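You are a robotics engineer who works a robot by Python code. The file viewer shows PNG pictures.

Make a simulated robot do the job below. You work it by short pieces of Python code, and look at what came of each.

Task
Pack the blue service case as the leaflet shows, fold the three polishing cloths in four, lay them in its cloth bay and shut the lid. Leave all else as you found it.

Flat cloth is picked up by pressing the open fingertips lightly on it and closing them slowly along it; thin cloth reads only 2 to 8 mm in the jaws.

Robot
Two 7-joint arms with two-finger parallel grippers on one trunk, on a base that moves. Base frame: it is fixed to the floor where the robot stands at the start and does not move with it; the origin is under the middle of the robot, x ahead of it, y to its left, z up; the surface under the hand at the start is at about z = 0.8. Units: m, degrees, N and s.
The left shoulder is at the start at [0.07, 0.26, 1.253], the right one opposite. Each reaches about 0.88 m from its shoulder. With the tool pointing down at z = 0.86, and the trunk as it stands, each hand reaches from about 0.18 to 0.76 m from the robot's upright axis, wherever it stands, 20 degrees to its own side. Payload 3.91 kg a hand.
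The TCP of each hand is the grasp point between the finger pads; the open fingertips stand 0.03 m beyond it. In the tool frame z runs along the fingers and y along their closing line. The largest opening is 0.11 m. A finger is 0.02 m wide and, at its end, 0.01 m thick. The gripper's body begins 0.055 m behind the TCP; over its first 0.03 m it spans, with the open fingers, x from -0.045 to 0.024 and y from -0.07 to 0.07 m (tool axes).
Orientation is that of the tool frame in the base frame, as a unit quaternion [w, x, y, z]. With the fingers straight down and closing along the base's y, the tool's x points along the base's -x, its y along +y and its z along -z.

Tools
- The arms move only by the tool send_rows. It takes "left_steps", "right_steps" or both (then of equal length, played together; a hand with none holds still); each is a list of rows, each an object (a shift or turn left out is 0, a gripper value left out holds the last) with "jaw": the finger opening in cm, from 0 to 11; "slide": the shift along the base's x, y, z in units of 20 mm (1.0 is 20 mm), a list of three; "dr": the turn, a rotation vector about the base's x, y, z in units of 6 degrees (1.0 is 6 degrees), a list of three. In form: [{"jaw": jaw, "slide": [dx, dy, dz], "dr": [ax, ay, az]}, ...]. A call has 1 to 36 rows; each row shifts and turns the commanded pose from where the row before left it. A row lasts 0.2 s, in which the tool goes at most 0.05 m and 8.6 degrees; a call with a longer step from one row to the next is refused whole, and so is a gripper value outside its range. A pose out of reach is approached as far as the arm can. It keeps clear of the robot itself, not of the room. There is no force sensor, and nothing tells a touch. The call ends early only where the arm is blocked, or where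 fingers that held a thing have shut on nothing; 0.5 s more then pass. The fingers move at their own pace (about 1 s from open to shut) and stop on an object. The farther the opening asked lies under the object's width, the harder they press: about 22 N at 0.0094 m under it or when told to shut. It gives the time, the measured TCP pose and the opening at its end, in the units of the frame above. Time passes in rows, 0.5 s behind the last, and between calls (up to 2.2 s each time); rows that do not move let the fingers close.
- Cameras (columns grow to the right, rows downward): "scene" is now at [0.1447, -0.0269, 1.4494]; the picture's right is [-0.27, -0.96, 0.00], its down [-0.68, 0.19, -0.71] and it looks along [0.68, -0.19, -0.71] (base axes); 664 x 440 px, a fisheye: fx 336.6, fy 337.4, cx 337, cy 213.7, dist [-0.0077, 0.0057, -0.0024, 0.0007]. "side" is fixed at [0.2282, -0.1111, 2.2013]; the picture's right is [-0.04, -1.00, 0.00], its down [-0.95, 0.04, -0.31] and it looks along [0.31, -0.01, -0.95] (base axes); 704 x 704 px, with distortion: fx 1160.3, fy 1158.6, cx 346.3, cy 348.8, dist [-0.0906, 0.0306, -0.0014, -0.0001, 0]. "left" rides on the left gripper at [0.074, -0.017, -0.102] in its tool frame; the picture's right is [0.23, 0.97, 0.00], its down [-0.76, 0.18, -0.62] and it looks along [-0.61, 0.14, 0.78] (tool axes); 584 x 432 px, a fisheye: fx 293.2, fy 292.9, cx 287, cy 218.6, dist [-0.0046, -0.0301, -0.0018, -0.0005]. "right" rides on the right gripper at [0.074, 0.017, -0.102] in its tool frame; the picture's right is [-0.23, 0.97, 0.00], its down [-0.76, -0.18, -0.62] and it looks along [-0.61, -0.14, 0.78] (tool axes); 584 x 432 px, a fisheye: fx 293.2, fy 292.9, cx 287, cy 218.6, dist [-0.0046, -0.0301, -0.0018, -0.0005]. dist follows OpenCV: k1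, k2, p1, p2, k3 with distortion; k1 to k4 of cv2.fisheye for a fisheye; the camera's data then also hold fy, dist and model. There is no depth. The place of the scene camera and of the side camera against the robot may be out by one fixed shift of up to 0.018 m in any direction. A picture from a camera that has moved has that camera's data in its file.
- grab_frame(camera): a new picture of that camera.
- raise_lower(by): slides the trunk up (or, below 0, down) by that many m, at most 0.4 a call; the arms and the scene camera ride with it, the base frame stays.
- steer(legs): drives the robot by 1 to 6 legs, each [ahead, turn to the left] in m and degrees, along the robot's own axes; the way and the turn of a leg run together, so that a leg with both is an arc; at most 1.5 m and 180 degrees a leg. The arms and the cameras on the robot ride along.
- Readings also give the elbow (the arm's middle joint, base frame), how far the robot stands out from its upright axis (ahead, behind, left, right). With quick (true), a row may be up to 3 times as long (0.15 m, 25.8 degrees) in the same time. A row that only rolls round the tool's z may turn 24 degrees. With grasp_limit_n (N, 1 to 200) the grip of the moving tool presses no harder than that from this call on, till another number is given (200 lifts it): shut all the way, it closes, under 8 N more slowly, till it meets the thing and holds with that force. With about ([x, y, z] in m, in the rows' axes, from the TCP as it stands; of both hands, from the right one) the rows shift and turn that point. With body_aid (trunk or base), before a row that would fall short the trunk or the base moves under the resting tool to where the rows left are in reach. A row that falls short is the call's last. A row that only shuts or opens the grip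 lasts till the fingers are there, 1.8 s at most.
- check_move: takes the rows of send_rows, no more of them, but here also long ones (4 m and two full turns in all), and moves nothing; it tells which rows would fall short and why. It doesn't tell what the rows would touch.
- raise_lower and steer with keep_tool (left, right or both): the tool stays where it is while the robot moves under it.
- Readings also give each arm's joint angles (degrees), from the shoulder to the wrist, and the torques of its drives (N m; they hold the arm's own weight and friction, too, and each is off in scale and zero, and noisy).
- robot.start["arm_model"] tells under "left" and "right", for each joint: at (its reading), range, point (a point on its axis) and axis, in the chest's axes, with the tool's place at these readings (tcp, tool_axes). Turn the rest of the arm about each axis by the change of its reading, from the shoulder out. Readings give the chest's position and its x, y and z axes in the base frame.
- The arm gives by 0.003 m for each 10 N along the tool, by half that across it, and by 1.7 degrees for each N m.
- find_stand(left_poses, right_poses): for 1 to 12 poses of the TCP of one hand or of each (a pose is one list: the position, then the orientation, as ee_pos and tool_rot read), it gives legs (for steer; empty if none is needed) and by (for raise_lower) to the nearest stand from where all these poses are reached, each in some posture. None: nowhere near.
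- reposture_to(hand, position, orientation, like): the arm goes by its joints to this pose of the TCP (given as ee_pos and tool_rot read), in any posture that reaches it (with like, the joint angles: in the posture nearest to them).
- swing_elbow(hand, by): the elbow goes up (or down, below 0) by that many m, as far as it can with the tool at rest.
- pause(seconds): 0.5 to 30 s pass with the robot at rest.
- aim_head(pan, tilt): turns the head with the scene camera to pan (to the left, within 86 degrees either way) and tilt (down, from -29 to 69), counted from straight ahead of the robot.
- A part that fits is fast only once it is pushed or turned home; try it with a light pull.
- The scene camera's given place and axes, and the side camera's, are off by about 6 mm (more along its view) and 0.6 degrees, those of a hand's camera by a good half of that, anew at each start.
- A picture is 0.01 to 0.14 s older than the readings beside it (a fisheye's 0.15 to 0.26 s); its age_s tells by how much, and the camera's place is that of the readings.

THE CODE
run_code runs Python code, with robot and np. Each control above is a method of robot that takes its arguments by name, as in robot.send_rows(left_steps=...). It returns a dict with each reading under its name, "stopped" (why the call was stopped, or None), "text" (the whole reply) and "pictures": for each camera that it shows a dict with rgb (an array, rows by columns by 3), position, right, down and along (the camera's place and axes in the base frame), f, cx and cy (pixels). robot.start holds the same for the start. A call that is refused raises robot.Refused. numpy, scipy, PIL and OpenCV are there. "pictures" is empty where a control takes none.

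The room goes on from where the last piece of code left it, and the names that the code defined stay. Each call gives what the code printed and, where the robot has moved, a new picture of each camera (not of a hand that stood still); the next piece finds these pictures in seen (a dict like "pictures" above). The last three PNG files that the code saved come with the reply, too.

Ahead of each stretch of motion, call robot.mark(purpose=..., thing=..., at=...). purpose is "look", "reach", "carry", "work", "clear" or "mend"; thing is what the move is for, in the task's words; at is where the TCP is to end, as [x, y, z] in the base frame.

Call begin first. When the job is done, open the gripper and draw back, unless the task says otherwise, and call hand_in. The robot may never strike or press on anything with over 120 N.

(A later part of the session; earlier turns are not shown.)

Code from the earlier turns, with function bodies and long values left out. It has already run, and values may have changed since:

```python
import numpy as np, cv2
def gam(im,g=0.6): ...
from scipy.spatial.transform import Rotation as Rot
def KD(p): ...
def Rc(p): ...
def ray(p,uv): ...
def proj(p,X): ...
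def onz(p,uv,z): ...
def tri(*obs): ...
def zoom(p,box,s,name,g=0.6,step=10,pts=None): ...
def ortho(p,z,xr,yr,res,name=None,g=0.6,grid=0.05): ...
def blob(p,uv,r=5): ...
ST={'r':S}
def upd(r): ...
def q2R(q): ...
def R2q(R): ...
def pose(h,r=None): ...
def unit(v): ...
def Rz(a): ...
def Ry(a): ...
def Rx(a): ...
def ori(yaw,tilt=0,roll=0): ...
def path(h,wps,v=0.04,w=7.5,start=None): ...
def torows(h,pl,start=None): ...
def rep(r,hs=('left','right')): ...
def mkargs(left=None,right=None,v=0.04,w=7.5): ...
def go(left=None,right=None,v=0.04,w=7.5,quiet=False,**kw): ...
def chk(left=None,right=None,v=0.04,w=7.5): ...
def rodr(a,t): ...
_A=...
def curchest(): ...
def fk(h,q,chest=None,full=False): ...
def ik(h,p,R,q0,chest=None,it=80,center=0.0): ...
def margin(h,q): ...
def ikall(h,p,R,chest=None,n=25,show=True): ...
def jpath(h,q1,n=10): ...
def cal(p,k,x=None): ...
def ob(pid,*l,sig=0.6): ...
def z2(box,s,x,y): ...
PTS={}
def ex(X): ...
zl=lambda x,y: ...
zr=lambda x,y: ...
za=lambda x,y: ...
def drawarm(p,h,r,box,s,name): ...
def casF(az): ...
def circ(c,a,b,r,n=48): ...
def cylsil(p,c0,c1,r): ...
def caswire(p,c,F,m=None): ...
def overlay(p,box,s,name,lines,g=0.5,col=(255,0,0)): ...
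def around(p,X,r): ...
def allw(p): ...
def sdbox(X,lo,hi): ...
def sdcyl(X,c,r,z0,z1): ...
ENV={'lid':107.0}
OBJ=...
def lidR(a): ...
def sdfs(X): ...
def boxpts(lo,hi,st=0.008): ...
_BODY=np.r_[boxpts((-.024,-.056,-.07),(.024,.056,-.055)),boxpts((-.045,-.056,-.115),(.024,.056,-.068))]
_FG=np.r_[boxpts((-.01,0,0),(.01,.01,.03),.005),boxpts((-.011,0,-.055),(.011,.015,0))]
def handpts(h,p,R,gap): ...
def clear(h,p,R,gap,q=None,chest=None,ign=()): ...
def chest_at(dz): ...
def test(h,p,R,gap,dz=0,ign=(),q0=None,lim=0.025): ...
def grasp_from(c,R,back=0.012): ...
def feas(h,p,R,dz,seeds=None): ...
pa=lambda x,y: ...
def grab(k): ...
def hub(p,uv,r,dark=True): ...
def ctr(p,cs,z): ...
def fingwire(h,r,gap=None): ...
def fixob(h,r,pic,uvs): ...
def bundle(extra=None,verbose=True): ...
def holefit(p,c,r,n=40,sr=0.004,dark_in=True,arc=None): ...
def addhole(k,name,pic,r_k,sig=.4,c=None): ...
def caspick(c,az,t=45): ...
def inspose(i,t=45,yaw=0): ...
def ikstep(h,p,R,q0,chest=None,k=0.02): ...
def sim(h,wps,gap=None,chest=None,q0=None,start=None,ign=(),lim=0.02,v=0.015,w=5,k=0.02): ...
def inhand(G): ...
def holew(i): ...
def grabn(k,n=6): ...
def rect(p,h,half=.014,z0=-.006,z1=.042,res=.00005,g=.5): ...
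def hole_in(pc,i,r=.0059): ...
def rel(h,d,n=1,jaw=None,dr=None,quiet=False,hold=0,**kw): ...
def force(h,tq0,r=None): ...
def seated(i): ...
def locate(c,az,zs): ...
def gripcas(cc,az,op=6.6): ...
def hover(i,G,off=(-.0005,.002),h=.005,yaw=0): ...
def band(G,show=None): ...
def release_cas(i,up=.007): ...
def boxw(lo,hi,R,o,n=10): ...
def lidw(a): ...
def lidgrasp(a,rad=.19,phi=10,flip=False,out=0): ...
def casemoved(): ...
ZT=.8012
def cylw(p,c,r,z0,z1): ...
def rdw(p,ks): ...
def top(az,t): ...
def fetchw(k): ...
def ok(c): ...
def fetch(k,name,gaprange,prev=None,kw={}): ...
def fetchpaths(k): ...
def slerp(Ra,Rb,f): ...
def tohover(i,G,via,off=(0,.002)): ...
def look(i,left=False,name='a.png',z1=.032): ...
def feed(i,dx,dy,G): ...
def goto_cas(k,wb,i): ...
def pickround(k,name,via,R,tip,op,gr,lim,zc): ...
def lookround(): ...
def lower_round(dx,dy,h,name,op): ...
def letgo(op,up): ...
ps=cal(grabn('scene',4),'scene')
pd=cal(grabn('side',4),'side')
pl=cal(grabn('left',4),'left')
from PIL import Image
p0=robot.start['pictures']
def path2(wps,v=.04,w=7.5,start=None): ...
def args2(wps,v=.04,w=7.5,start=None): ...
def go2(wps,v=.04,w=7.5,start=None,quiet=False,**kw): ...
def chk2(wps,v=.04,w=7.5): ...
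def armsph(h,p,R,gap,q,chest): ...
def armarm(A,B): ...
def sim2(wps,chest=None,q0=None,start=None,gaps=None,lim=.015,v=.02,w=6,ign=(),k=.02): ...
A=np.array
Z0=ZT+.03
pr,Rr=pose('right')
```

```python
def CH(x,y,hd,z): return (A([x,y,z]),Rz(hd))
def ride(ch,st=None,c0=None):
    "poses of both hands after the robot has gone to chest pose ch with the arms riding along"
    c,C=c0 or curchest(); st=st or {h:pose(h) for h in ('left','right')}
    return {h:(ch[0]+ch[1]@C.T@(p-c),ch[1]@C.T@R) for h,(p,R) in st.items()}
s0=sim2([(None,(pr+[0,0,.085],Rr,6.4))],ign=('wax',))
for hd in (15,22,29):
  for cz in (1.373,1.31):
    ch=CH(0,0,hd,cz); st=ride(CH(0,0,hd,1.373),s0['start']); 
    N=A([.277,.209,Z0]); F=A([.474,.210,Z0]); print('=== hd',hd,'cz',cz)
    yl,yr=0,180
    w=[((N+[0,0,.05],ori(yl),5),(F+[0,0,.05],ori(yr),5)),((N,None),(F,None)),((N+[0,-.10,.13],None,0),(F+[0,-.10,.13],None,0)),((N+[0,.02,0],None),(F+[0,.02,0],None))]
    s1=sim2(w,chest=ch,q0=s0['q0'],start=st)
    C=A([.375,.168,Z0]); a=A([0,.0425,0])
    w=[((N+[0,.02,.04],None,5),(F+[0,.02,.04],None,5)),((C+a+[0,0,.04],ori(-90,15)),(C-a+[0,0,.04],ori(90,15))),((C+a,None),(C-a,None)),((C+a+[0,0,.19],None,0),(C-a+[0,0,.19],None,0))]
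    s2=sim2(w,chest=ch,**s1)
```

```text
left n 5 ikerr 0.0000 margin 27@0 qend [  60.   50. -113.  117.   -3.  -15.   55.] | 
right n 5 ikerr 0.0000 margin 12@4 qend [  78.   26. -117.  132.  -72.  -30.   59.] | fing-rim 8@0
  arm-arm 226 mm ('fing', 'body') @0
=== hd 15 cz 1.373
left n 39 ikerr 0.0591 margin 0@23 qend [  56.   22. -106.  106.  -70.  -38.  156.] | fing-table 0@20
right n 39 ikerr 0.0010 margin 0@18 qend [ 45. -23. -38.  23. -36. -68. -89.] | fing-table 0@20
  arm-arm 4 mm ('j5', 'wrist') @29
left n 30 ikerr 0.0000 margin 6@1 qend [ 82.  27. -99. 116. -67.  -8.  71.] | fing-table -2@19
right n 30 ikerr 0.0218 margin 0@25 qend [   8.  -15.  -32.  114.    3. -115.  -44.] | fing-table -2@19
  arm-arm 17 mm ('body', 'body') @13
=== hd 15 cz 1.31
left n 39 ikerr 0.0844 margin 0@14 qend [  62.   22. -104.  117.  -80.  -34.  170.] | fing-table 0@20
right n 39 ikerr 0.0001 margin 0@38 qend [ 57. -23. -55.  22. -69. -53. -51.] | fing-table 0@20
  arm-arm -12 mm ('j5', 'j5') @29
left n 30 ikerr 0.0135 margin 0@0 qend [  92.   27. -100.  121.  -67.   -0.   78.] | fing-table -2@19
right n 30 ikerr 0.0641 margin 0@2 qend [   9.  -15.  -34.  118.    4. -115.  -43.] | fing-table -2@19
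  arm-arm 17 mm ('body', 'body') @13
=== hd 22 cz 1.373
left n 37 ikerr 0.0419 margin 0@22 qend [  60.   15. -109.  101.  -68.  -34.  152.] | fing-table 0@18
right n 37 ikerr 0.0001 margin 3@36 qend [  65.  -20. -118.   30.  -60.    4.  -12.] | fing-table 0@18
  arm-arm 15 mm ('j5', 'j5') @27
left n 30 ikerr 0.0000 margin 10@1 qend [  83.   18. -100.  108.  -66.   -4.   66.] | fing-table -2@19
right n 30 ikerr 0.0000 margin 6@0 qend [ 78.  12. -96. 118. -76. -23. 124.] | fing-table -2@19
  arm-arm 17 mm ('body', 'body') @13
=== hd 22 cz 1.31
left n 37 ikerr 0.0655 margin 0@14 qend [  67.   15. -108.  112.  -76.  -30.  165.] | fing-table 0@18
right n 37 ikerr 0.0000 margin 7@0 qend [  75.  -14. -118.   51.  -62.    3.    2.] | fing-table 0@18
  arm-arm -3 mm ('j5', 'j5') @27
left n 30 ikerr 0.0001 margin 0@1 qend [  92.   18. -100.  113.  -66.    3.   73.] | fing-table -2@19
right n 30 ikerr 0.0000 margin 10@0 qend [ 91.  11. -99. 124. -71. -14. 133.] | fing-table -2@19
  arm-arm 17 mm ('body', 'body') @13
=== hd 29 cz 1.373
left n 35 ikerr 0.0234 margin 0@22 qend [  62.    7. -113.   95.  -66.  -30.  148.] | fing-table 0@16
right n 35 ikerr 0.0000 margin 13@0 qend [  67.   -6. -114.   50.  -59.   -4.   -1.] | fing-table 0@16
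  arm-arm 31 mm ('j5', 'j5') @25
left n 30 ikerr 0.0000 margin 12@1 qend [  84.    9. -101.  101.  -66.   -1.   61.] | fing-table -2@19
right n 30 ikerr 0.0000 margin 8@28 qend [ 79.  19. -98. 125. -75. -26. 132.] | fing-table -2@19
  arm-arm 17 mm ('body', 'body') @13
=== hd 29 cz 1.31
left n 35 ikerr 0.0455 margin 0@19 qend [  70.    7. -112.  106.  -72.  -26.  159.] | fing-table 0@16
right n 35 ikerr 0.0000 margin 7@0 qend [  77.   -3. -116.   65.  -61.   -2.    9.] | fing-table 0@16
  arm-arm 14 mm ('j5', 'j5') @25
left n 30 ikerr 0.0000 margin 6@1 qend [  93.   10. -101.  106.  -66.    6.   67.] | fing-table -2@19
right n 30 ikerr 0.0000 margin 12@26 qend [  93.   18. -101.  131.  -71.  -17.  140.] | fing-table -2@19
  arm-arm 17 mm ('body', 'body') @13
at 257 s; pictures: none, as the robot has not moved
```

```python
for hd,cz in ((22,1.373),(27,1.373),(27,1.33)):
    ch=CH(0,0,hd,cz); st=ride(CH(0,0,hd,1.373),s0['start']); 
    L1=A([.375,.309,Z0]); R1=A([.375,.108,Z0]); print('=== hd',hd,'cz',cz)
    w=[((L1+[0,0,.05],ori(-90),5),(R1+[0,0,.08],ori(90),5)),((L1,None),(R1,None)),((L1+[.11,0,.13],None,0),(R1+[.11,0,.13],None,0)),((L1+[-.01,0,0],None),(R1+[-.01,0,0],None))]
    s1=sim2(w,chest=ch,q0=s0['q0'],start=st)
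    C=A([.425,.209,Z0]); a=A([-.0425,0,0])
    w=[((L1+[-.01,0,.04],None,5),(R1+[-.01,0,.04],None,5)),((C+a+[-.02,.03,.04],ori(-30,10)),(C-a+[.02,-.04,.04],ori(150,10))),((C+a+[0,0,.03],ori(0,15)),(C-a+[0,0,.03],ori(180,15))),((C+a,None),(C-a,None)),((C+a+[0,0,.19],None,0),(C-a+[0,0,.19],None,0))]
    s2=sim2(w,chest=ch,**s1)
    for hd2 in (0,-7):
        ch2=CH(0,0,hd2,cz); st=ride(ch2,s2['start'],ch); print(' bay hd',hd2,[st[h][0].round(3) for h in st])
        B=A([.425,-.047,Z0+.004]); b=A([0,.0425,0])
        w=[((B+b+[0,0,.17],ori(-90,15)),(B-b+[0,0,.17],ori(90,15))),((B+b+[0,0,.105],None),(B-b+[0,0,.105],None)),((B+b+[-.125,0,0],None),(B-b+[-.125,0,0],None))]
        s3=sim2(w,chest=ch2,q0=s2['q0'],start=st,gaps=s2['gaps'])
```

```text
=== hd 22 cz 1.373
left n 34 ikerr 0.0000 margin 15@24 qend [  67.   17. -112.   84.  -59.  -19.   44.] | fing-table 0@15
right n 34 ikerr 0.0000 margin 13@0 qend [  65.    2. -115.   88.  -63.  -24.  107.] | fing-table 0@15
  arm-arm 64 mm ('j5', 'j5') @24
left n 31 ikerr 0.0019 margin 0@30 qend [ 80.  10. -97. 115. -84. -28. 172.] | fing-table -2@20
right n 31 ikerr 0.0001 margin 2@20 qend [  87.   -5. -107.   64.  -72.   20.    3.] | fing-table -2@20
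  arm-arm 2 mm ('j5', 'j5') @20
 bay hd 0 [array([0.433, 0.05 , 1.021]), array([0.512, 0.019, 1.021])]
left n 25 ikerr 0.0000 margin 4@0 qend [  58.    8. -113.  102.  -51.  -36.   83.] | fing-insert -2@24, fing-table 2@24
right n 25 ikerr 0.0000 margin 12@0 qend [  54.   24. -108.  110.  -50.  -39.   71.] | fing-insert -2@24, fing-table 2@24, cam-lid 5@0
  arm-arm 19 mm ('body', 'body') @5
 bay hd -7 [array([ 0.436, -0.003,  1.021]), array([ 0.51 , -0.044,  1.021])]
left n 24 ikerr 0.0000 margin 4@0 qend [  56.   14. -112.  106.  -51.  -41.   86.] | fing-insert -2@23, fing-table 2@23
right n 24 ikerr 0.0000 margin 12@0 qend [  56.   18. -109.  105.  -51.  -34.   68.] | fing-insert -2@23, fing-table 2@23
  arm-arm 22 mm ('body', 'body') @5
=== hd 27 cz 1.373
left n 34 ikerr 0.0000 margin 15@24 qend [  67.   11. -112.   79.  -59.  -17.   40.] | fing-table 0@15
right n 34 ikerr 0.0000 margin 13@0 qend [  65.    7. -115.   92.  -63.  -26.  111.] | fing-table 0@15
  arm-arm 60 mm ('j5', 'j5') @24
left n 31 ikerr 0.0000 margin 2@27 qend [ 81.   5. -99. 111. -80. -26. 167.] | fing-table -2@20
right n 31 ikerr 0.0000 margin 13@30 qend [  88.    3. -107.   74.  -71.   17.    9.] | fing-table -2@20
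  arm-arm 24 mm ('j5', 'j5') @25
 bay hd 0 [array([0.436, 0.013, 1.021]), array([ 0.511, -0.026,  1.021])]
left n 24 ikerr 0.0000 margin 7@0 qend [  58.    8. -113.  102.  -51.  -36.   83.] | fing-insert -2@23, fing-table 2@23
right n 24 ikerr 0.0000 margin 14@0 qend [  54.   24. -109.  110.  -50.  -39.   71.] | fing-insert -2@23, fing-table 2@23, cam-lid 13@0
  arm-arm 21 mm ('body', 'body') @4
 bay hd -7 [array([ 0.434, -0.041,  1.021]), array([ 0.504, -0.088,  1.021])]
left n 23 ikerr 0.0000 margin 7@0 qend [  56.   14. -112.  106.  -50.  -41.   86.] | fing-insert -2@22, fing-table 2@22
right n 23 ikerr 0.0000 margin 14@0 qend [  56.   18. -109.  105.  -51.  -34.   69.] | fing-insert -2@22, fing-table 2@22
  arm-arm 23 mm ('body', 'body') @4
=== hd 27 cz 1.33
left n 34 ikerr 0.0000 margin 14@24 qend [  74.   12. -115.   86.  -61.  -14.   48.] | fing-table 0@15
right n 34 ikerr 0.0000 margin 8@0 qend [  71.    7. -117.  100.  -64.  -23.  120.] | fing-table 0@15
  arm-arm 57 mm ('j5', 'j5') @24
left n 31 ikerr 0.0000 margin 0@30 qend [ 89.   5. -99. 114. -80. -20. 172.] | fing-table -2@20
right n 31 ikerr 0.0000 margin 14@30 qend [  93.    4. -108.   78.  -70.   22.   13.] | fing-table -2@20
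  arm-arm 21 mm ('j5', 'j5') @18
 bay hd 0 [array([0.436, 0.013, 1.021]), array([ 0.511, -0.026,  1.021])]
left n 24 ikerr 0.0000 margin 7@0 qend [  64.    6. -114.  109.  -55.  -35.   93.] | fing-insert -2@23, fing-table 2@23
right n 24 ikerr 0.0000 margin 15@0 qend [  61.   23. -111.  118.  -54.  -38.   82.] | fing-insert -2@23, fing-table 2@23, cam-lid 13@0
  arm-arm 21 mm ('body', 'body') @4
 bay hd -7 [array([ 0.434, -0.041,  1.021]), array([ 0.504, -0.088,  1.021])]
left n 23 ikerr 0.0000 margin 6@0 qend [  63.   12. -113.  114.  -56.  -39.   98.] | fing-insert -2@22, fing-table 2@22
right n 23 ikerr 0.0000 margin 15@0 qend [  63.   16. -111.  113.  -55.  -33.   79.] | fing-insert -2@22, fing-table 2@22
  arm-arm 23 mm ('body', 'body') @4
at 257 s; pictures: none, as the robot has not moved
```

```python
HD=28; L1=A([.375,.307,Z0]); R1=A([.375,.110,Z0])
pr,Rr=pose('right')
preL=Rz(-HD)@(L1+[0,0,.112]); preR=Rz(-HD)@(R1+[0,0,.112])
w=[(None,(pr+[0,0,.062],Rr),.03),((preL,ori(-90-HD),4.5),(preR,ori(90-HD),4.5))]
s=sim2(w,gaps={'left':.08,'right':.064},ign=('wax',))
for hd in (7,14,21,28):
    ch=CH(0,0,hd,1.373); st=ride(ch,s['start']); print(hd,[ (h,min((round(d*1000),k) for k,d in clear(h,*st[h],.045,s['q0'][h],ch).items())) for h in st])
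c=chk2(w,w=8)
if ok(c):
    robot.mark(purpose='clear',thing='wax tin',at=(pr+[0,0,.062]).tolist())
    rel('right',[0,0,0],1,jaw=6.4,quiet=True,grasp_limit_n=200)
    robot.mark(purpose='reach',thing='yellow polishing cloth',at=R1.tolist())
    r=go2(w,w=8)
```

```text
left n 17 ikerr 0.0000 margin 20@16 qend [  83.   10. -116.   93.  -64.   -8.   55.] | 
right n 17 ikerr 0.0000 margin 13@4 qend [  79.    9. -113.  110.  -70.  -18.  128.] | fing-rim 8@0
  arm-arm 53 mm ('j5', 'j5') @16
7 [('left', (86, ('body', 'lid'))), ('right', (50, ('fing', 'c1')))]
14 [('left', (112, ('fing', 'table'))), ('right', (45, ('fing', 'c0')))]
21 [('left', (112, ('fing', 'table'))), ('right', (59, ('fing', 'c0')))]
28 [('left', (112, ('fing', 'table'))), ('right', (73, ('fing', 'rim')))]
13 every row is in reach
left [0.475  0.0959 0.9438] z [ 0.005 -0.001 -1.   ] y [ 0.882 -0.472  0.005] gap 0.0446 q [88.9, 7.4, -125.5, 95.2, -54.5, -4.4, 58.7] elbow [0.448, 0.284, 1.348]
right [ 0.3825 -0.0789  0.9439] z [-0.002 -0.004 -1.   ] y [-0.883  0.469  0.   ] gap 0.0446 q [79.8, 8.7, -113.4, 110.1, -69.9, -17.8, 128.3] elbow [0.44, -0.289, 1.294]
t 260.7 chest [0.0, 0.0006, 1.3728]
at 261 s; pictures: scene, right, left, side
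```

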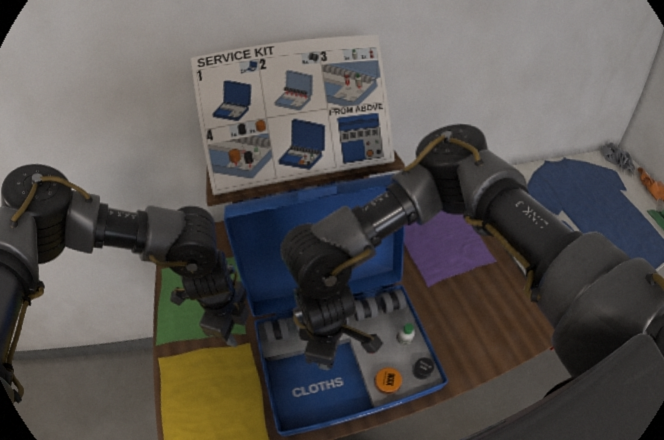

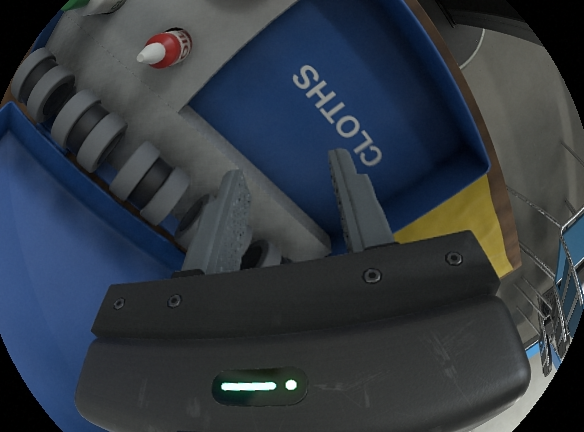

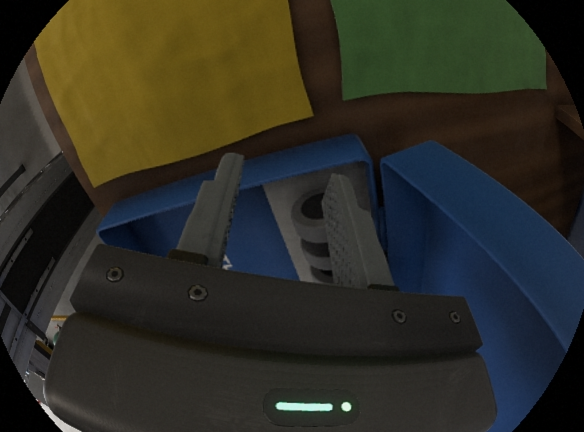

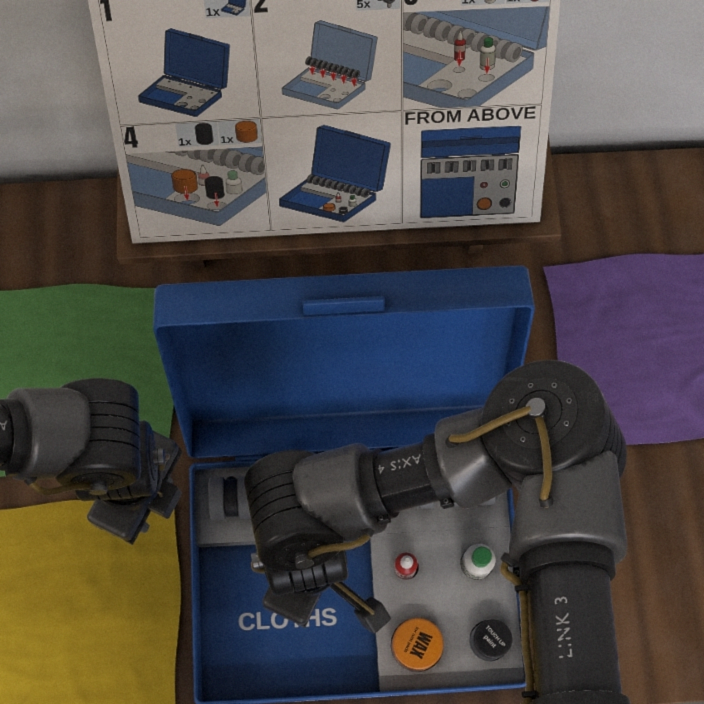

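```python
pl=cal(grabn('left',4),'left'); pr_=cal(grabn('right',4),'right')
a=ortho(pl,ZT+.002,(.2,.82),(.0,.40),.0007,None,g=.6); b=ortho(pr_,ZT+.002,(.2,.82),(.0,.40),.0007,None,g=.6)
Image.fromarray(np.hstack([a,b])).save('a.png')
ortho(pr_,0.0,(-1.2,.6),(-.6,2.0),.002,'b.png',g=.6,grid=.2)
print(onz(pl,(94,187),ZT+.002),onz(pl,(313,117),ZT+.002),onz(pr_,(511,273),ZT+.002))
```

```text
[0.2504 0.088  0.8032] [0.4987 0.0875 0.8032] [0.2459 0.3477 0.8032]
at 261 s; pictures: a.png, b.png
```

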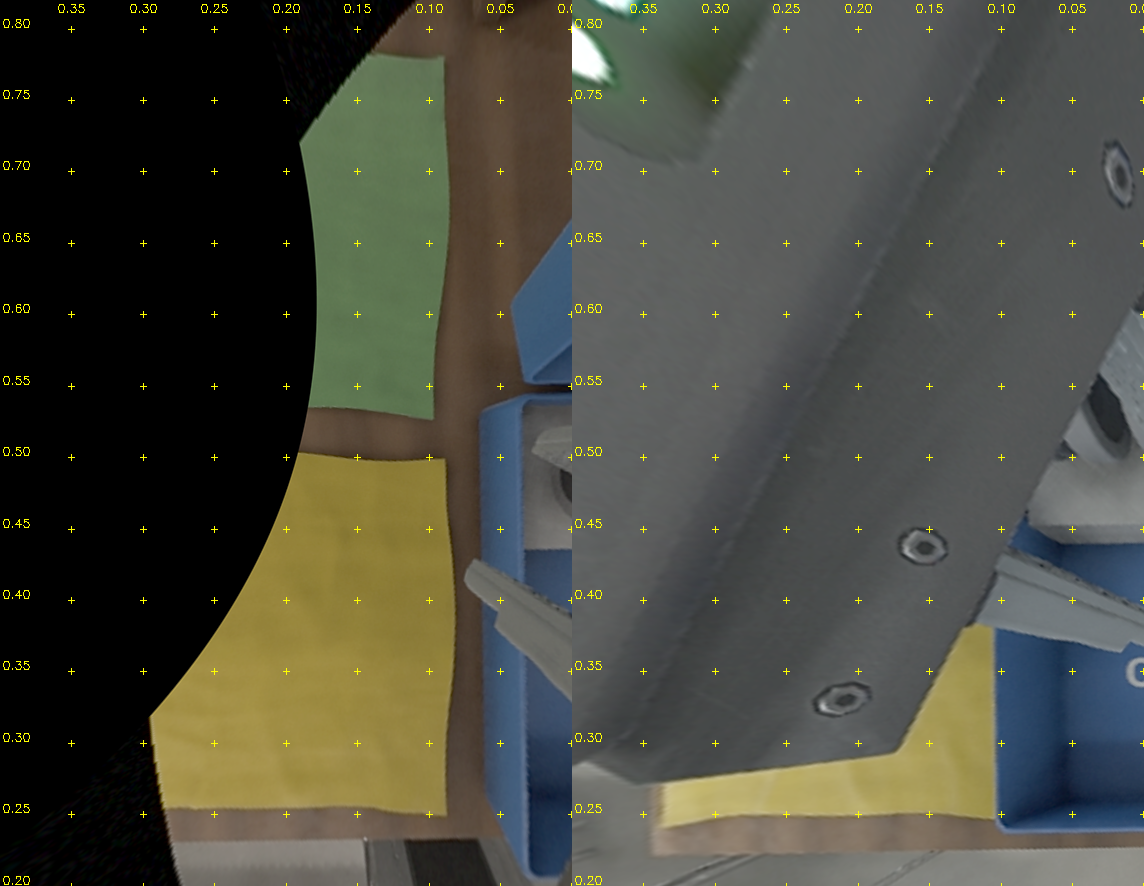

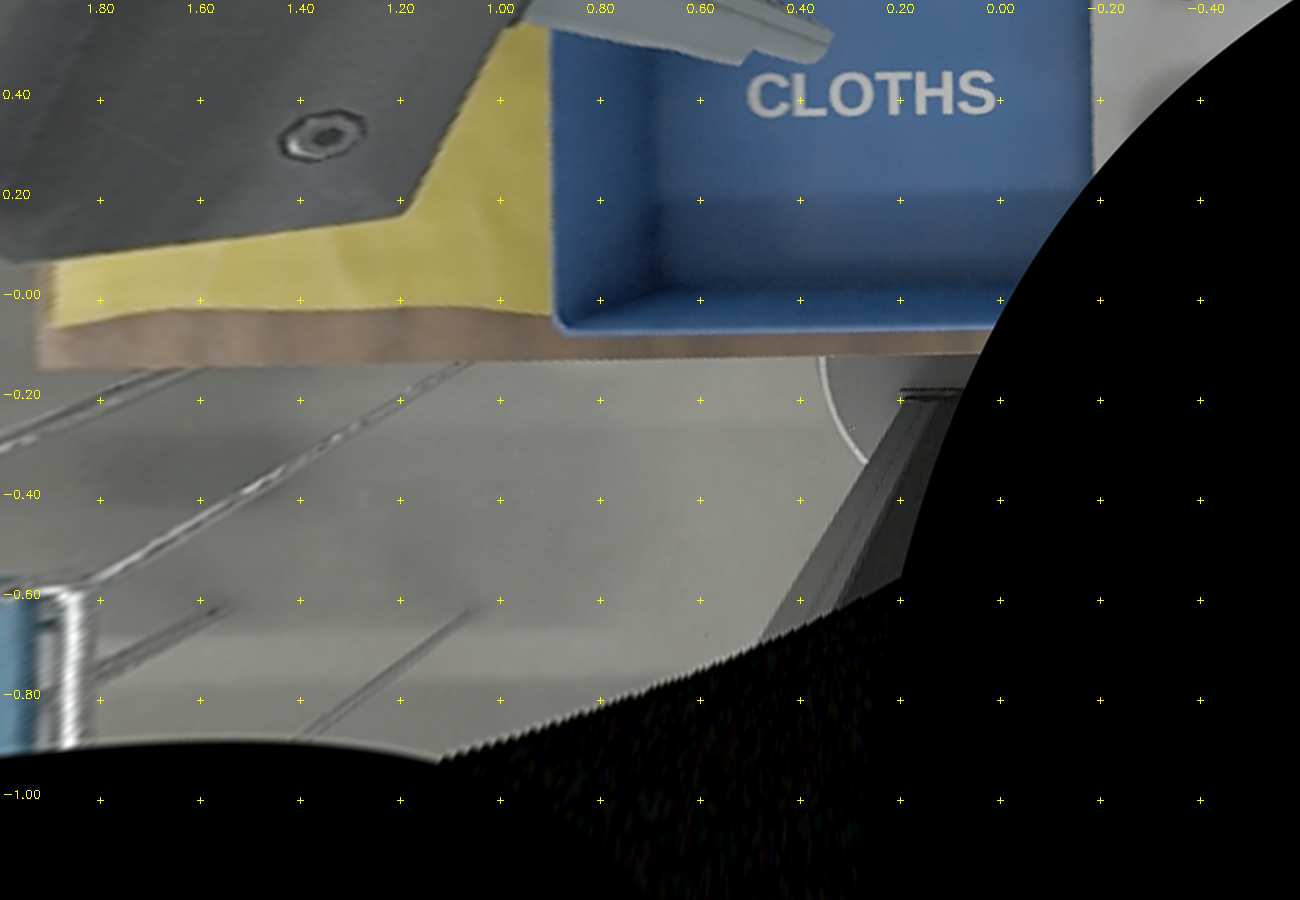

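```python
r=upd(robot.steer(legs=[[0,HD]])); rep(r,['left','right']); print(r['stopped'], r['robot x, y, heading'] if 'robot x, y, heading' in r else r['text'])
pl=cal(grabn('left',4),'left'); pr_=cal(grabn('right',4),'right'); ps=cal(grabn('scene',4),'scene')
Image.fromarray(np.hstack([ortho(p_,ZT+.002,(.2,.56),(.03,.38),.0007,None,g=.6) for p_ in (pl,pr_,ps)])).save('a.png')
```

```text
left [0.3745 0.3069 0.9431] z [ 0.006 -0.    -1.   ] y [ 1.    -0.003  0.006] gap 0.0446 q [88.8, 7.5, -125.4, 95.2, -54.5, -4.4, 58.6] elbow [0.262, 0.461, 1.347]
right [0.3747 0.1096 0.944 ] z [ 0.    -0.003 -1.   ] y [-1.    -0.003  0.   ] gap 0.0446 q [79.8, 8.7, -113.4, 110.2, -69.9, -17.9, 128.3] elbow [0.524, -0.049, 1.294]
t 263.1 chest [0.0004, -0.0002, 1.3727]
None [-0.005, -0.0003, 27.8]
at 263 s; pictures: scene, right, left, side, a.png
```

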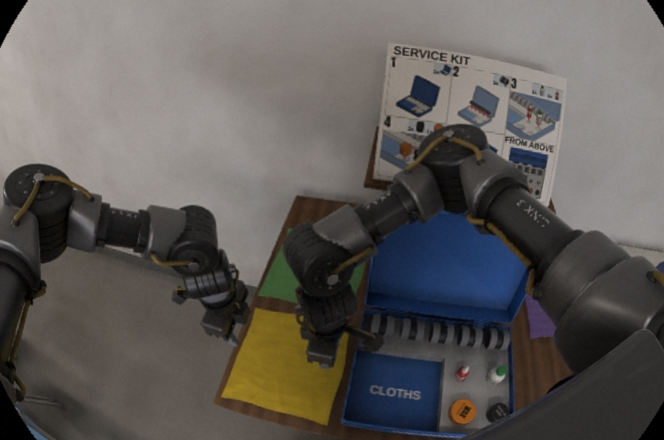

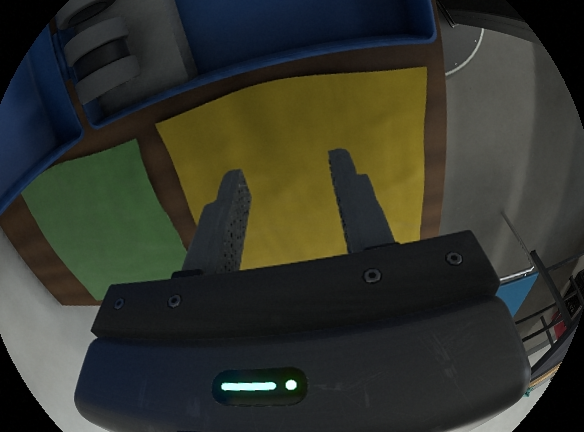

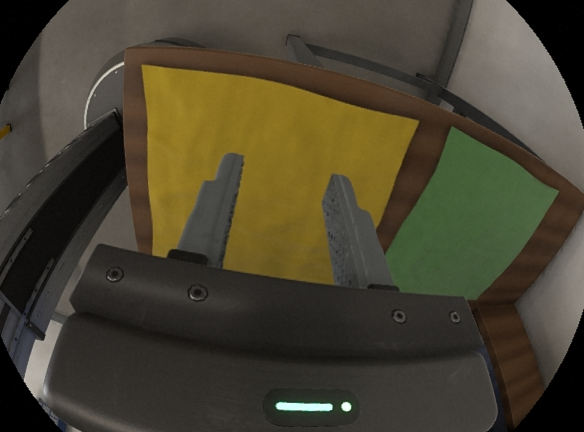

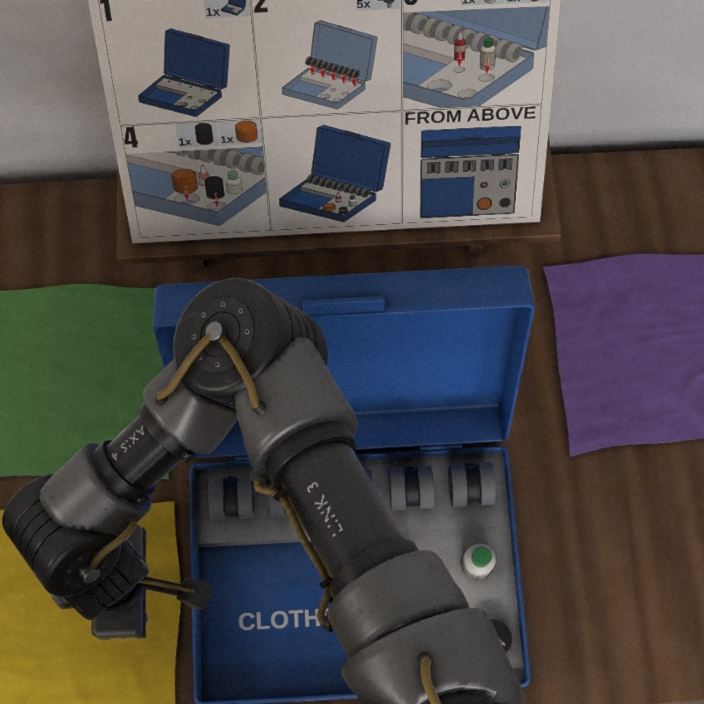

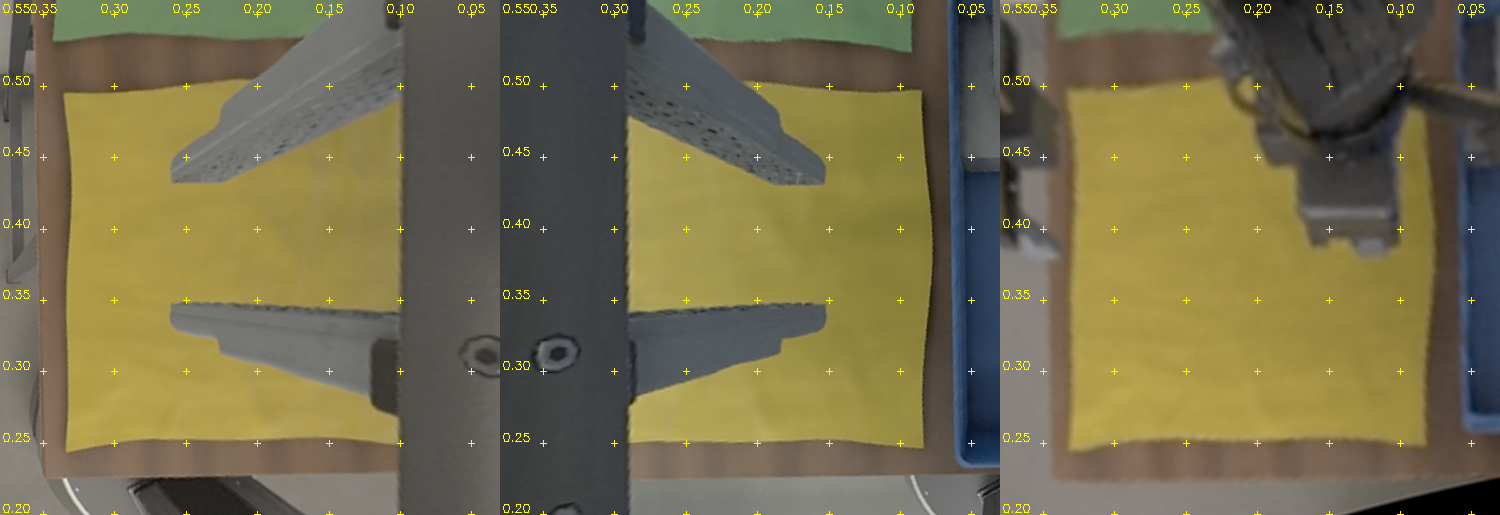

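```python
H2=('left','right')
def tqs(): return {h:np.array(ST['r'][h+'_joint torques']) for h in H2}
def rel2(dl,dr_,n=1,jaw=None,**kw):
    a={}
    for h,d in (('left',dl),('right',dr_)):
        row={'slide':[float(x)/.02/n for x in d]}
        if jaw is not None: row['jaw']=jaw
        a[h+'_steps']=[row]*n
    r=upd(robot.send_rows(**a,**kw))
    if r['stopped']: print('STOP',r['stopped'])
    return r
L1=A([.3725,.305,Z0]); R1=A([.373,.106,Z0])
robot.mark(purpose='reach',thing='yellow polishing cloth',at=R1.tolist())
w=[((L1+[0,0,.025],ori(-90)),(R1+[0,0,.025],ori(90))),((L1+[0,0,.005],None),(R1+[0,0,.005],None),.01)]
r=go2(w); t0=tqs(); p0={h:pose(h)[0] for h in H2}
d={h:(T-[0,0,.001])-p0[h] for h,T in (('left',L1),('right',R1))}
r=rel2(d['left'],d['right'],2)
for h in H2: print(h,'cmd',d[h].round(4),'got',(pose(h)[0]-p0[h]).round(4),'tip z',(pose(h)[0][2]-.03).round(4),force(h,t0[h]))
```

```text
left [0.3721 0.3049 0.8363] z [-0.    -0.003 -1.   ] y [ 1.    -0.003  0.   ] gap 0.0446 q [73.1, 6.1, -123.3, 78.4, -52.5, -9.9, 46.0] elbow [0.249, 0.443, 1.247]
right [0.3732 0.106  0.8358] z [ 0.    -0.003 -1.   ] y [-1.    -0.003  0.   ] gap 0.0446 q [67.7, 7.8, -118.6, 94.2, -59.9, -24.2, 113.3] elbow [0.5, -0.057, 1.216]
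t 264.6 chest [0.0003, -0.0002, 1.3732]
left cmd [ 0.0004  0.0001 -0.0061] got [ 0.0003  0.0005 -0.0049] tip z 0.8014 [ 1.  -1.7 -4.2]
right cmd [-0.0002  0.     -0.0056] got [-0.0009  0.0001 -0.0042] tip z 0.8016 [-0.  -2.4 -0.3]
at 265 s; pictures: scene, right, left, side
```

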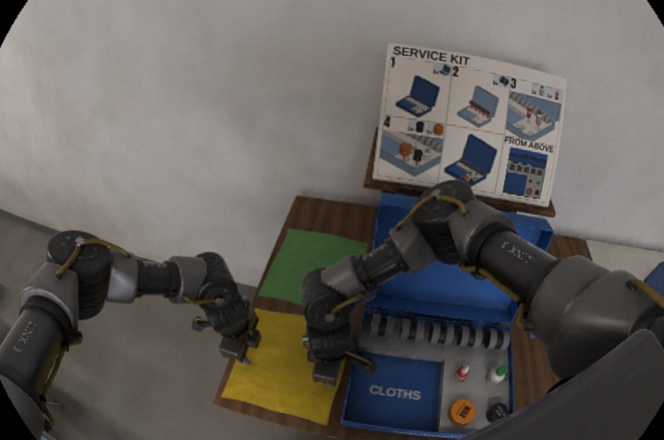

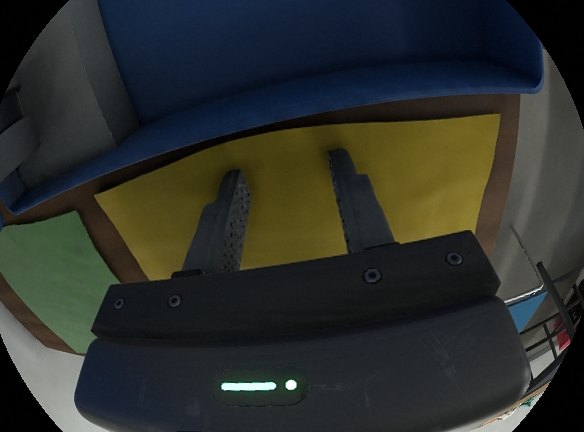

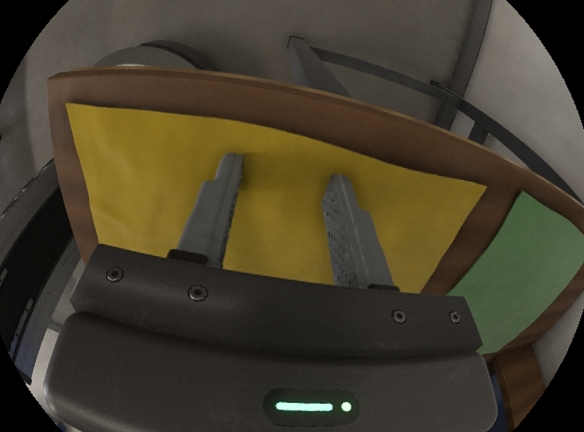

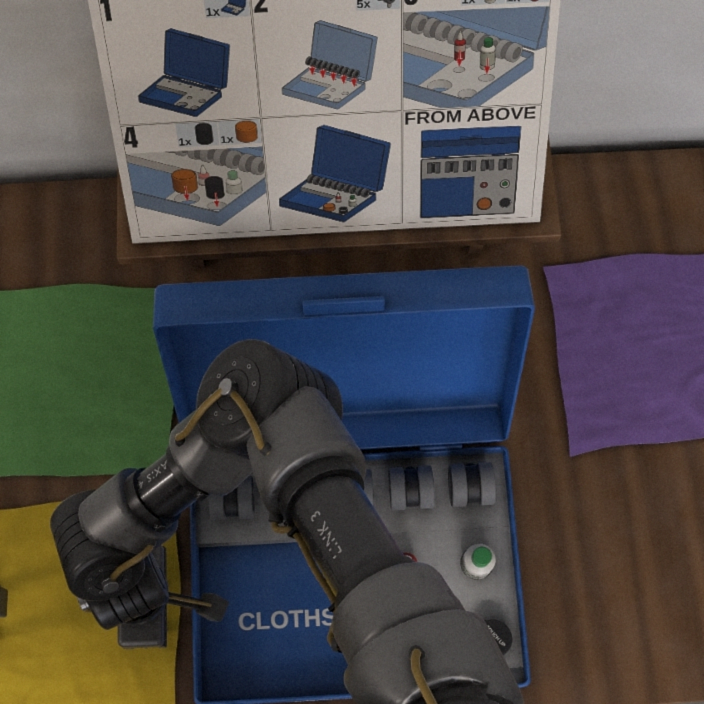

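```python
robot.mark(purpose='work',thing='pinch the yellow polishing cloth',at=R1.tolist())
p1={h:pose(h)[0] for h in H2}
rows=[{'slide':[0,0,-.0012/.02]}]+[{'jaw':j} for j in (4.0,3.5,3.0,2.5)]
r=upd(robot.send_rows(left_steps=rows,right_steps=rows)); print(r['stopped'],r['t'])
for h in H2: print(h,'got',(pose(h)[0]-p1[h]).round(4),'tip z',(pose(h)[0][2]-.03).round(4),force(h,t0[h]),r[h+'_finger_gap'])
def hands(name='a.png',box=(150,70,430,270),s=2.5,g=.55):
    ims=[cv2.resize(gam(grabn(k,3)['rgb'],g)[box[1]:box[3],box[0]:box[2]],None,fx=s,fy=s,interpolation=cv2.INTER_CUBIC) for k in H2]
    Image.fromarray(np.hstack(ims)).save(name)
hands()
```

```text
None 272.2
left got [ 0.0006 -0.0004 -0.0001] tip z 0.8013 [ 0.3 -0.2 -4.8] 0.0252
right got [ 0.0001  0.0004 -0.0001] tip z 0.8015 [ 0.5 -4.  -0.4] 0.023
at 272 s; pictures: scene, right, left, side, a.png
```

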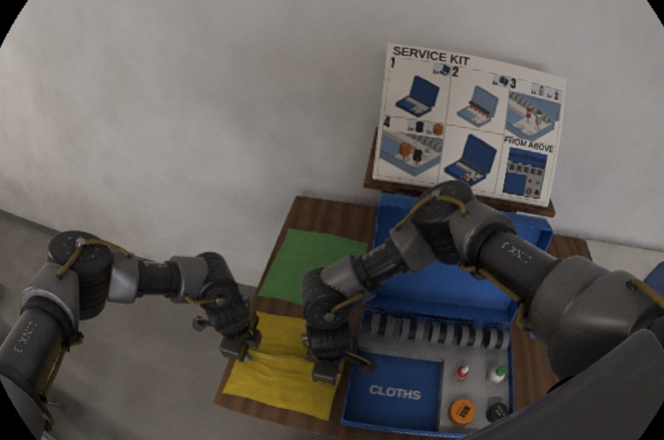

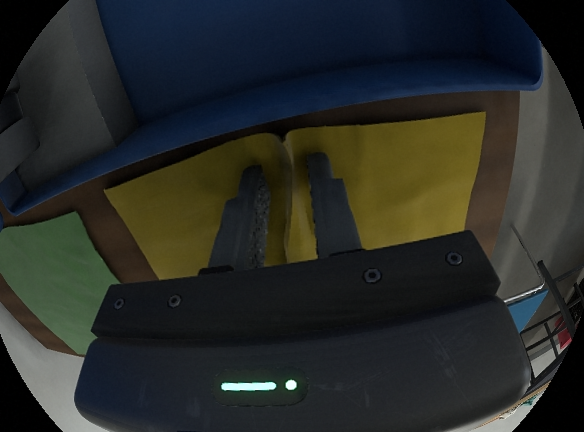

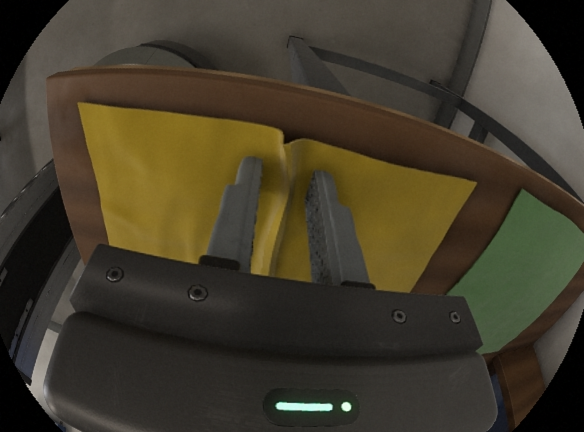

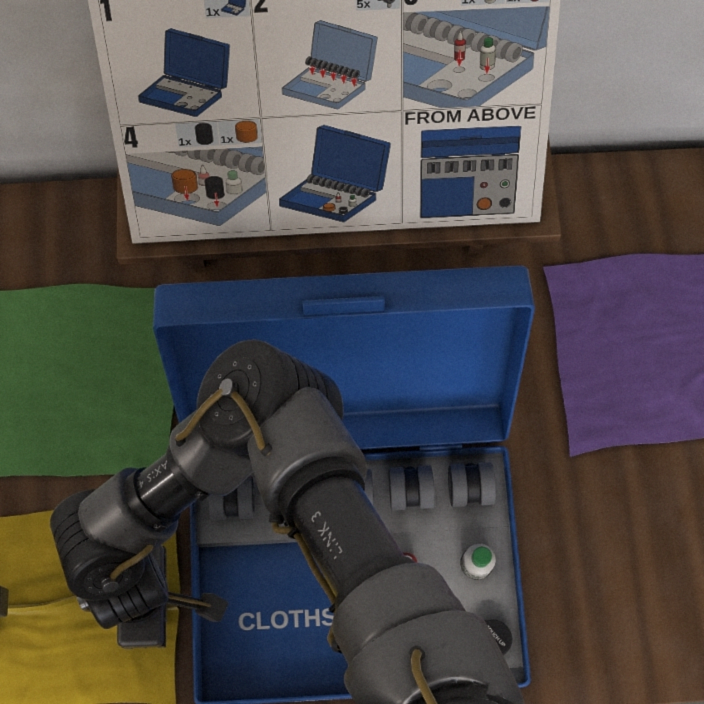

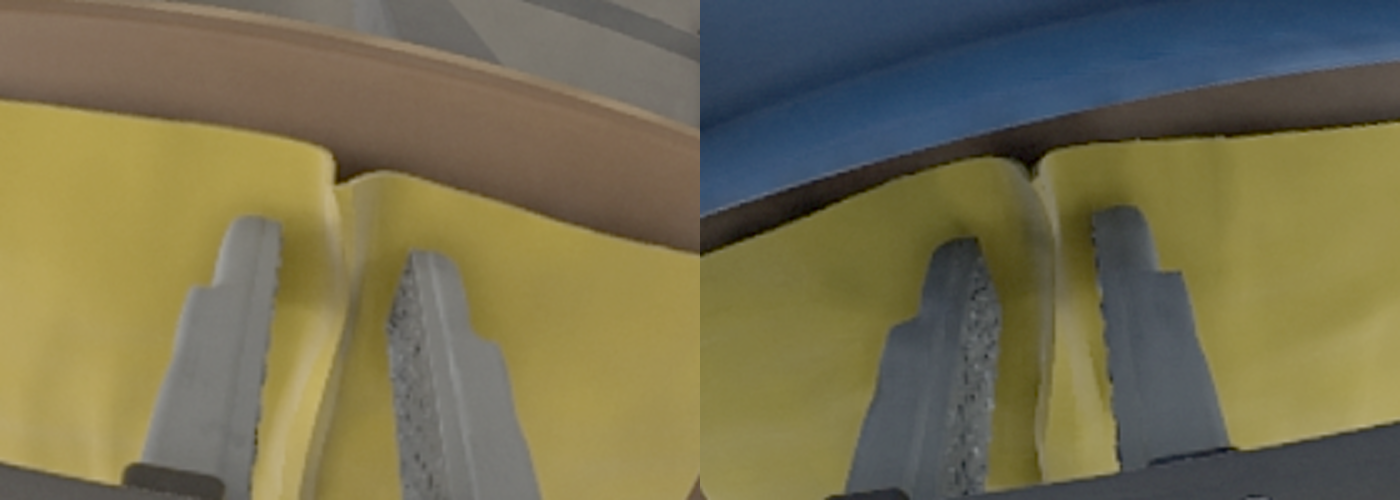

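```python
rows=[{'slide':[0,0,1e-3*s],'jaw':j} for j,s in zip((1.9,1.5,1.1,.7),(1,1,1,1))]+[{'jaw':0}]
r=upd(robot.send_rows(left_steps=rows,right_steps=rows)); print(r['stopped'],r['t'])
for h in H2: print(h,'got',(pose(h)[0]-p1[h]).round(4),'tip z',(pose(h)[0][2]-.03).round(4),force(h,t0[h]),r[h+'_finger_gap'])
hands()
```

```text
None 274.8
left got [ 0.0006 -0.0007 -0.0001] tip z 0.8013 [-0.2 -0.6 -4.9] 0.0022
right got [-0.0003  0.0005  0.    ] tip z 0.8016 [ 0.4 -0.5 -4.1] 0.0022
at 275 s; pictures: scene, right, left, side, a.png
```

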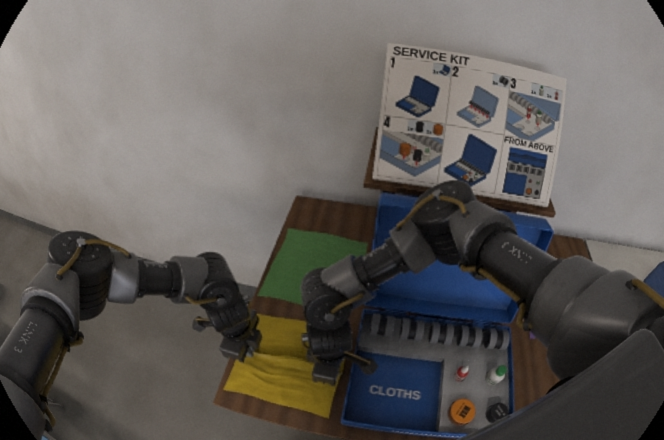

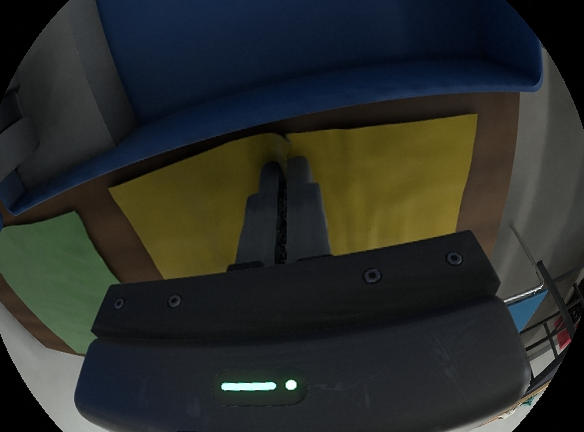

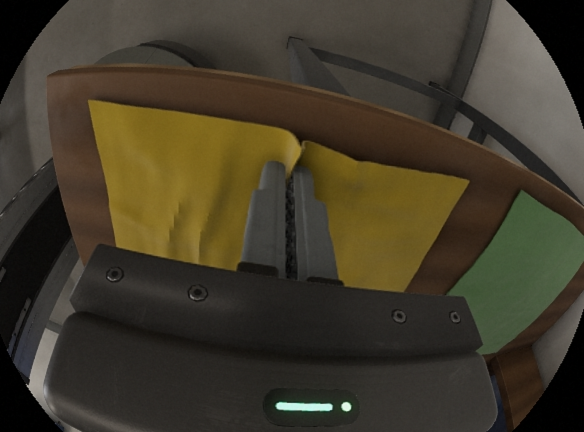

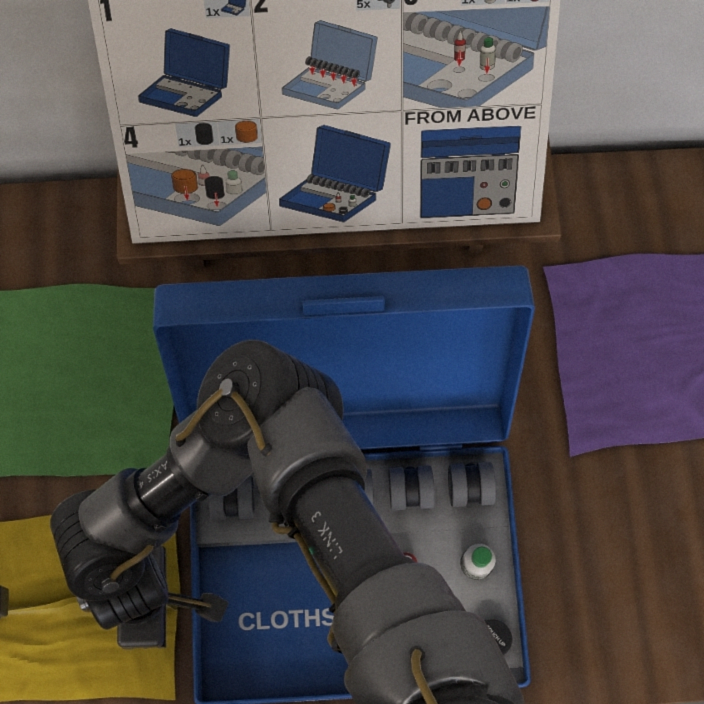

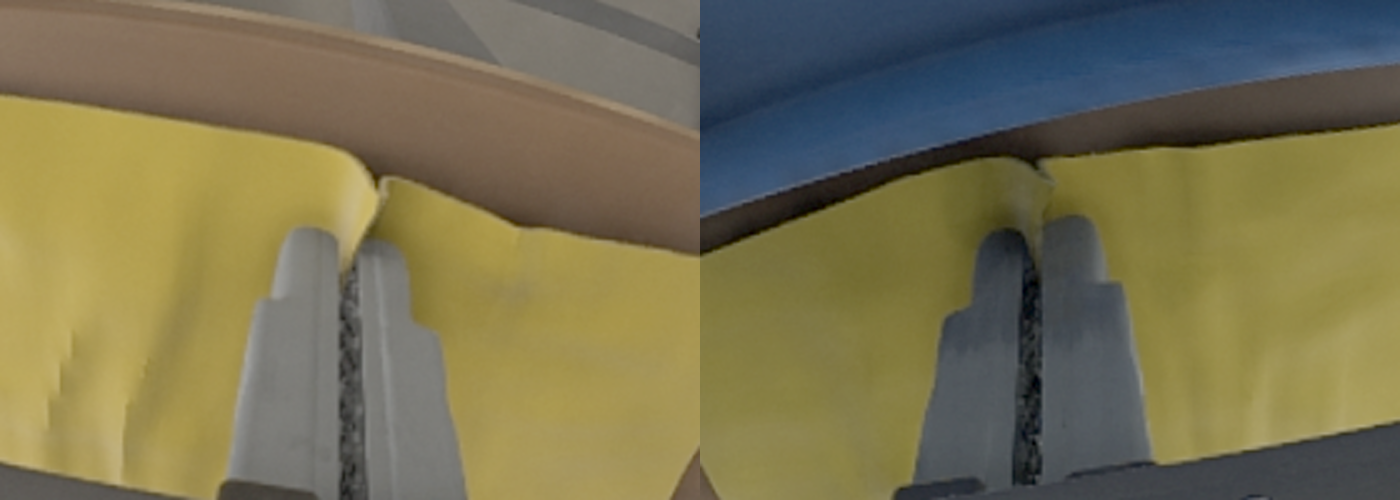

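```python
def views(xr,yr,z=ZT+.002,ks=('left','right','scene'),res=.0007,name='a.png',g=.6):
    P_={k:cal(grabn(k,3),k) for k in ks}
    Image.fromarray(np.hstack([ortho(P_[k],z,xr,yr,res,None,g=g) for k in ks])).save(name); return P_
P_=views((.22,.54),(.04,.37))
print(onz(P_['left'],(89.5,99.5),ZT+.002),onz(P_['left'],(467,182),ZT+.002),onz(P_['right'],(477,114),ZT+.002),onz(P_['right'],(109,187),ZT+.002))
```

```text
[0.2632 0.3355 0.8032] [0.4777 0.3336 0.8032] [0.2636 0.0851 0.8032] [0.4793 0.0847 0.8032]
at 275 s; pictures: a.png
```

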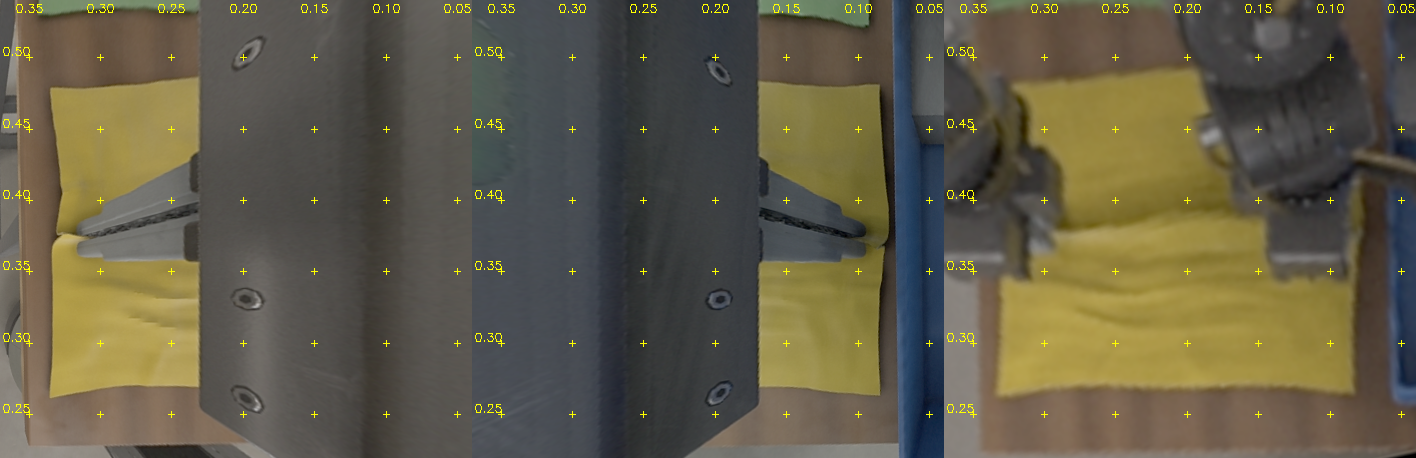

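```python
def pair(c,az,sep,tilt=0,roll=0,jaw=None):
    "c: midpoint of the fingertips; az: azimuth of the vector right->left hand; cameras outside; roll>0 leans the wrists toward az-90"
    u=A([np.cos(np.radians(az)),np.sin(np.radians(az)),0]); c=A(c,float)
    Rq=Rot.from_rotvec(u*np.radians(roll)).as_matrix()
    RL=Rq@ori(az-180,tilt); RR=Rq@ori(az,tilt)
    return ((c+u*sep/2-RL[:,2]*.03,RL,jaw),(c-u*sep/2-RR[:,2]*.03,RR,jaw))
SEP=np.linalg.norm(pose('left')[0]-pose('right')[0]); print(SEP)
w=[pair([.373,.2055,ZT+.03],90,SEP)+(.012,),pair([.365,.207,ZT+.08],86,SEP)+(.02,),pair([.352,.222,ZT+.132],78,SEP+.001)+(.02,)]
s=sim2(w+[pair([.487,.195,ZT+.006],78,SEP,roll=20)])
print(pair([.487,.195,ZT+.006],78,SEP,roll=20)[0][1][:,2])
if ok(chk2(w)):
    robot.mark(purpose='work',thing='fold the yellow polishing cloth in half',at=w[-1][1][0].tolist())
    r=go2(w)
hands()
```

```text
0.19810275111668696
left n 19 ikerr 0.0724 margin 0@15 qend [  69.  -23. -147.   22.  -60.   36.   20.] | fing-table 2@18
right n 19 ikerr 0.0000 margin 10@8 qend [  68.   17. -112.   70.  -55.    9.   94.] | j5-lid -17@18, wrist-lid -16@18, body-lid -2@18, fing-table 2@18, flange-lid 4@18, fore-lid 10@18
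  arm-arm 16 mm ('j5', 'j5') @15
[-0.3345  0.0711 -0.9397]
10 every row is in reach
left [0.3717 0.3203 0.9611] z [-0.003 -0.003 -1.   ] y [ 0.977 -0.214 -0.003] gap 0.0022 q [88.2, 11.3, -119.5, 96.6, -60.4, -4.8, 44.0] elbow [0.249, 0.481, 1.345]
right [0.3308 0.124  0.961 ] z [ 0.003  0.003 -1.   ] y [-0.978  0.208 -0.003] gap 0.0022 q [81.7, 2.2, -113.7, 114.4, -71.2, -17.5, 151.2] elbow [0.507, -0.009, 1.306]
t 277.3 chest [-0.0003, 0.0004, 1.3723]
at 277 s; pictures: scene, right, left, side, a.png
```

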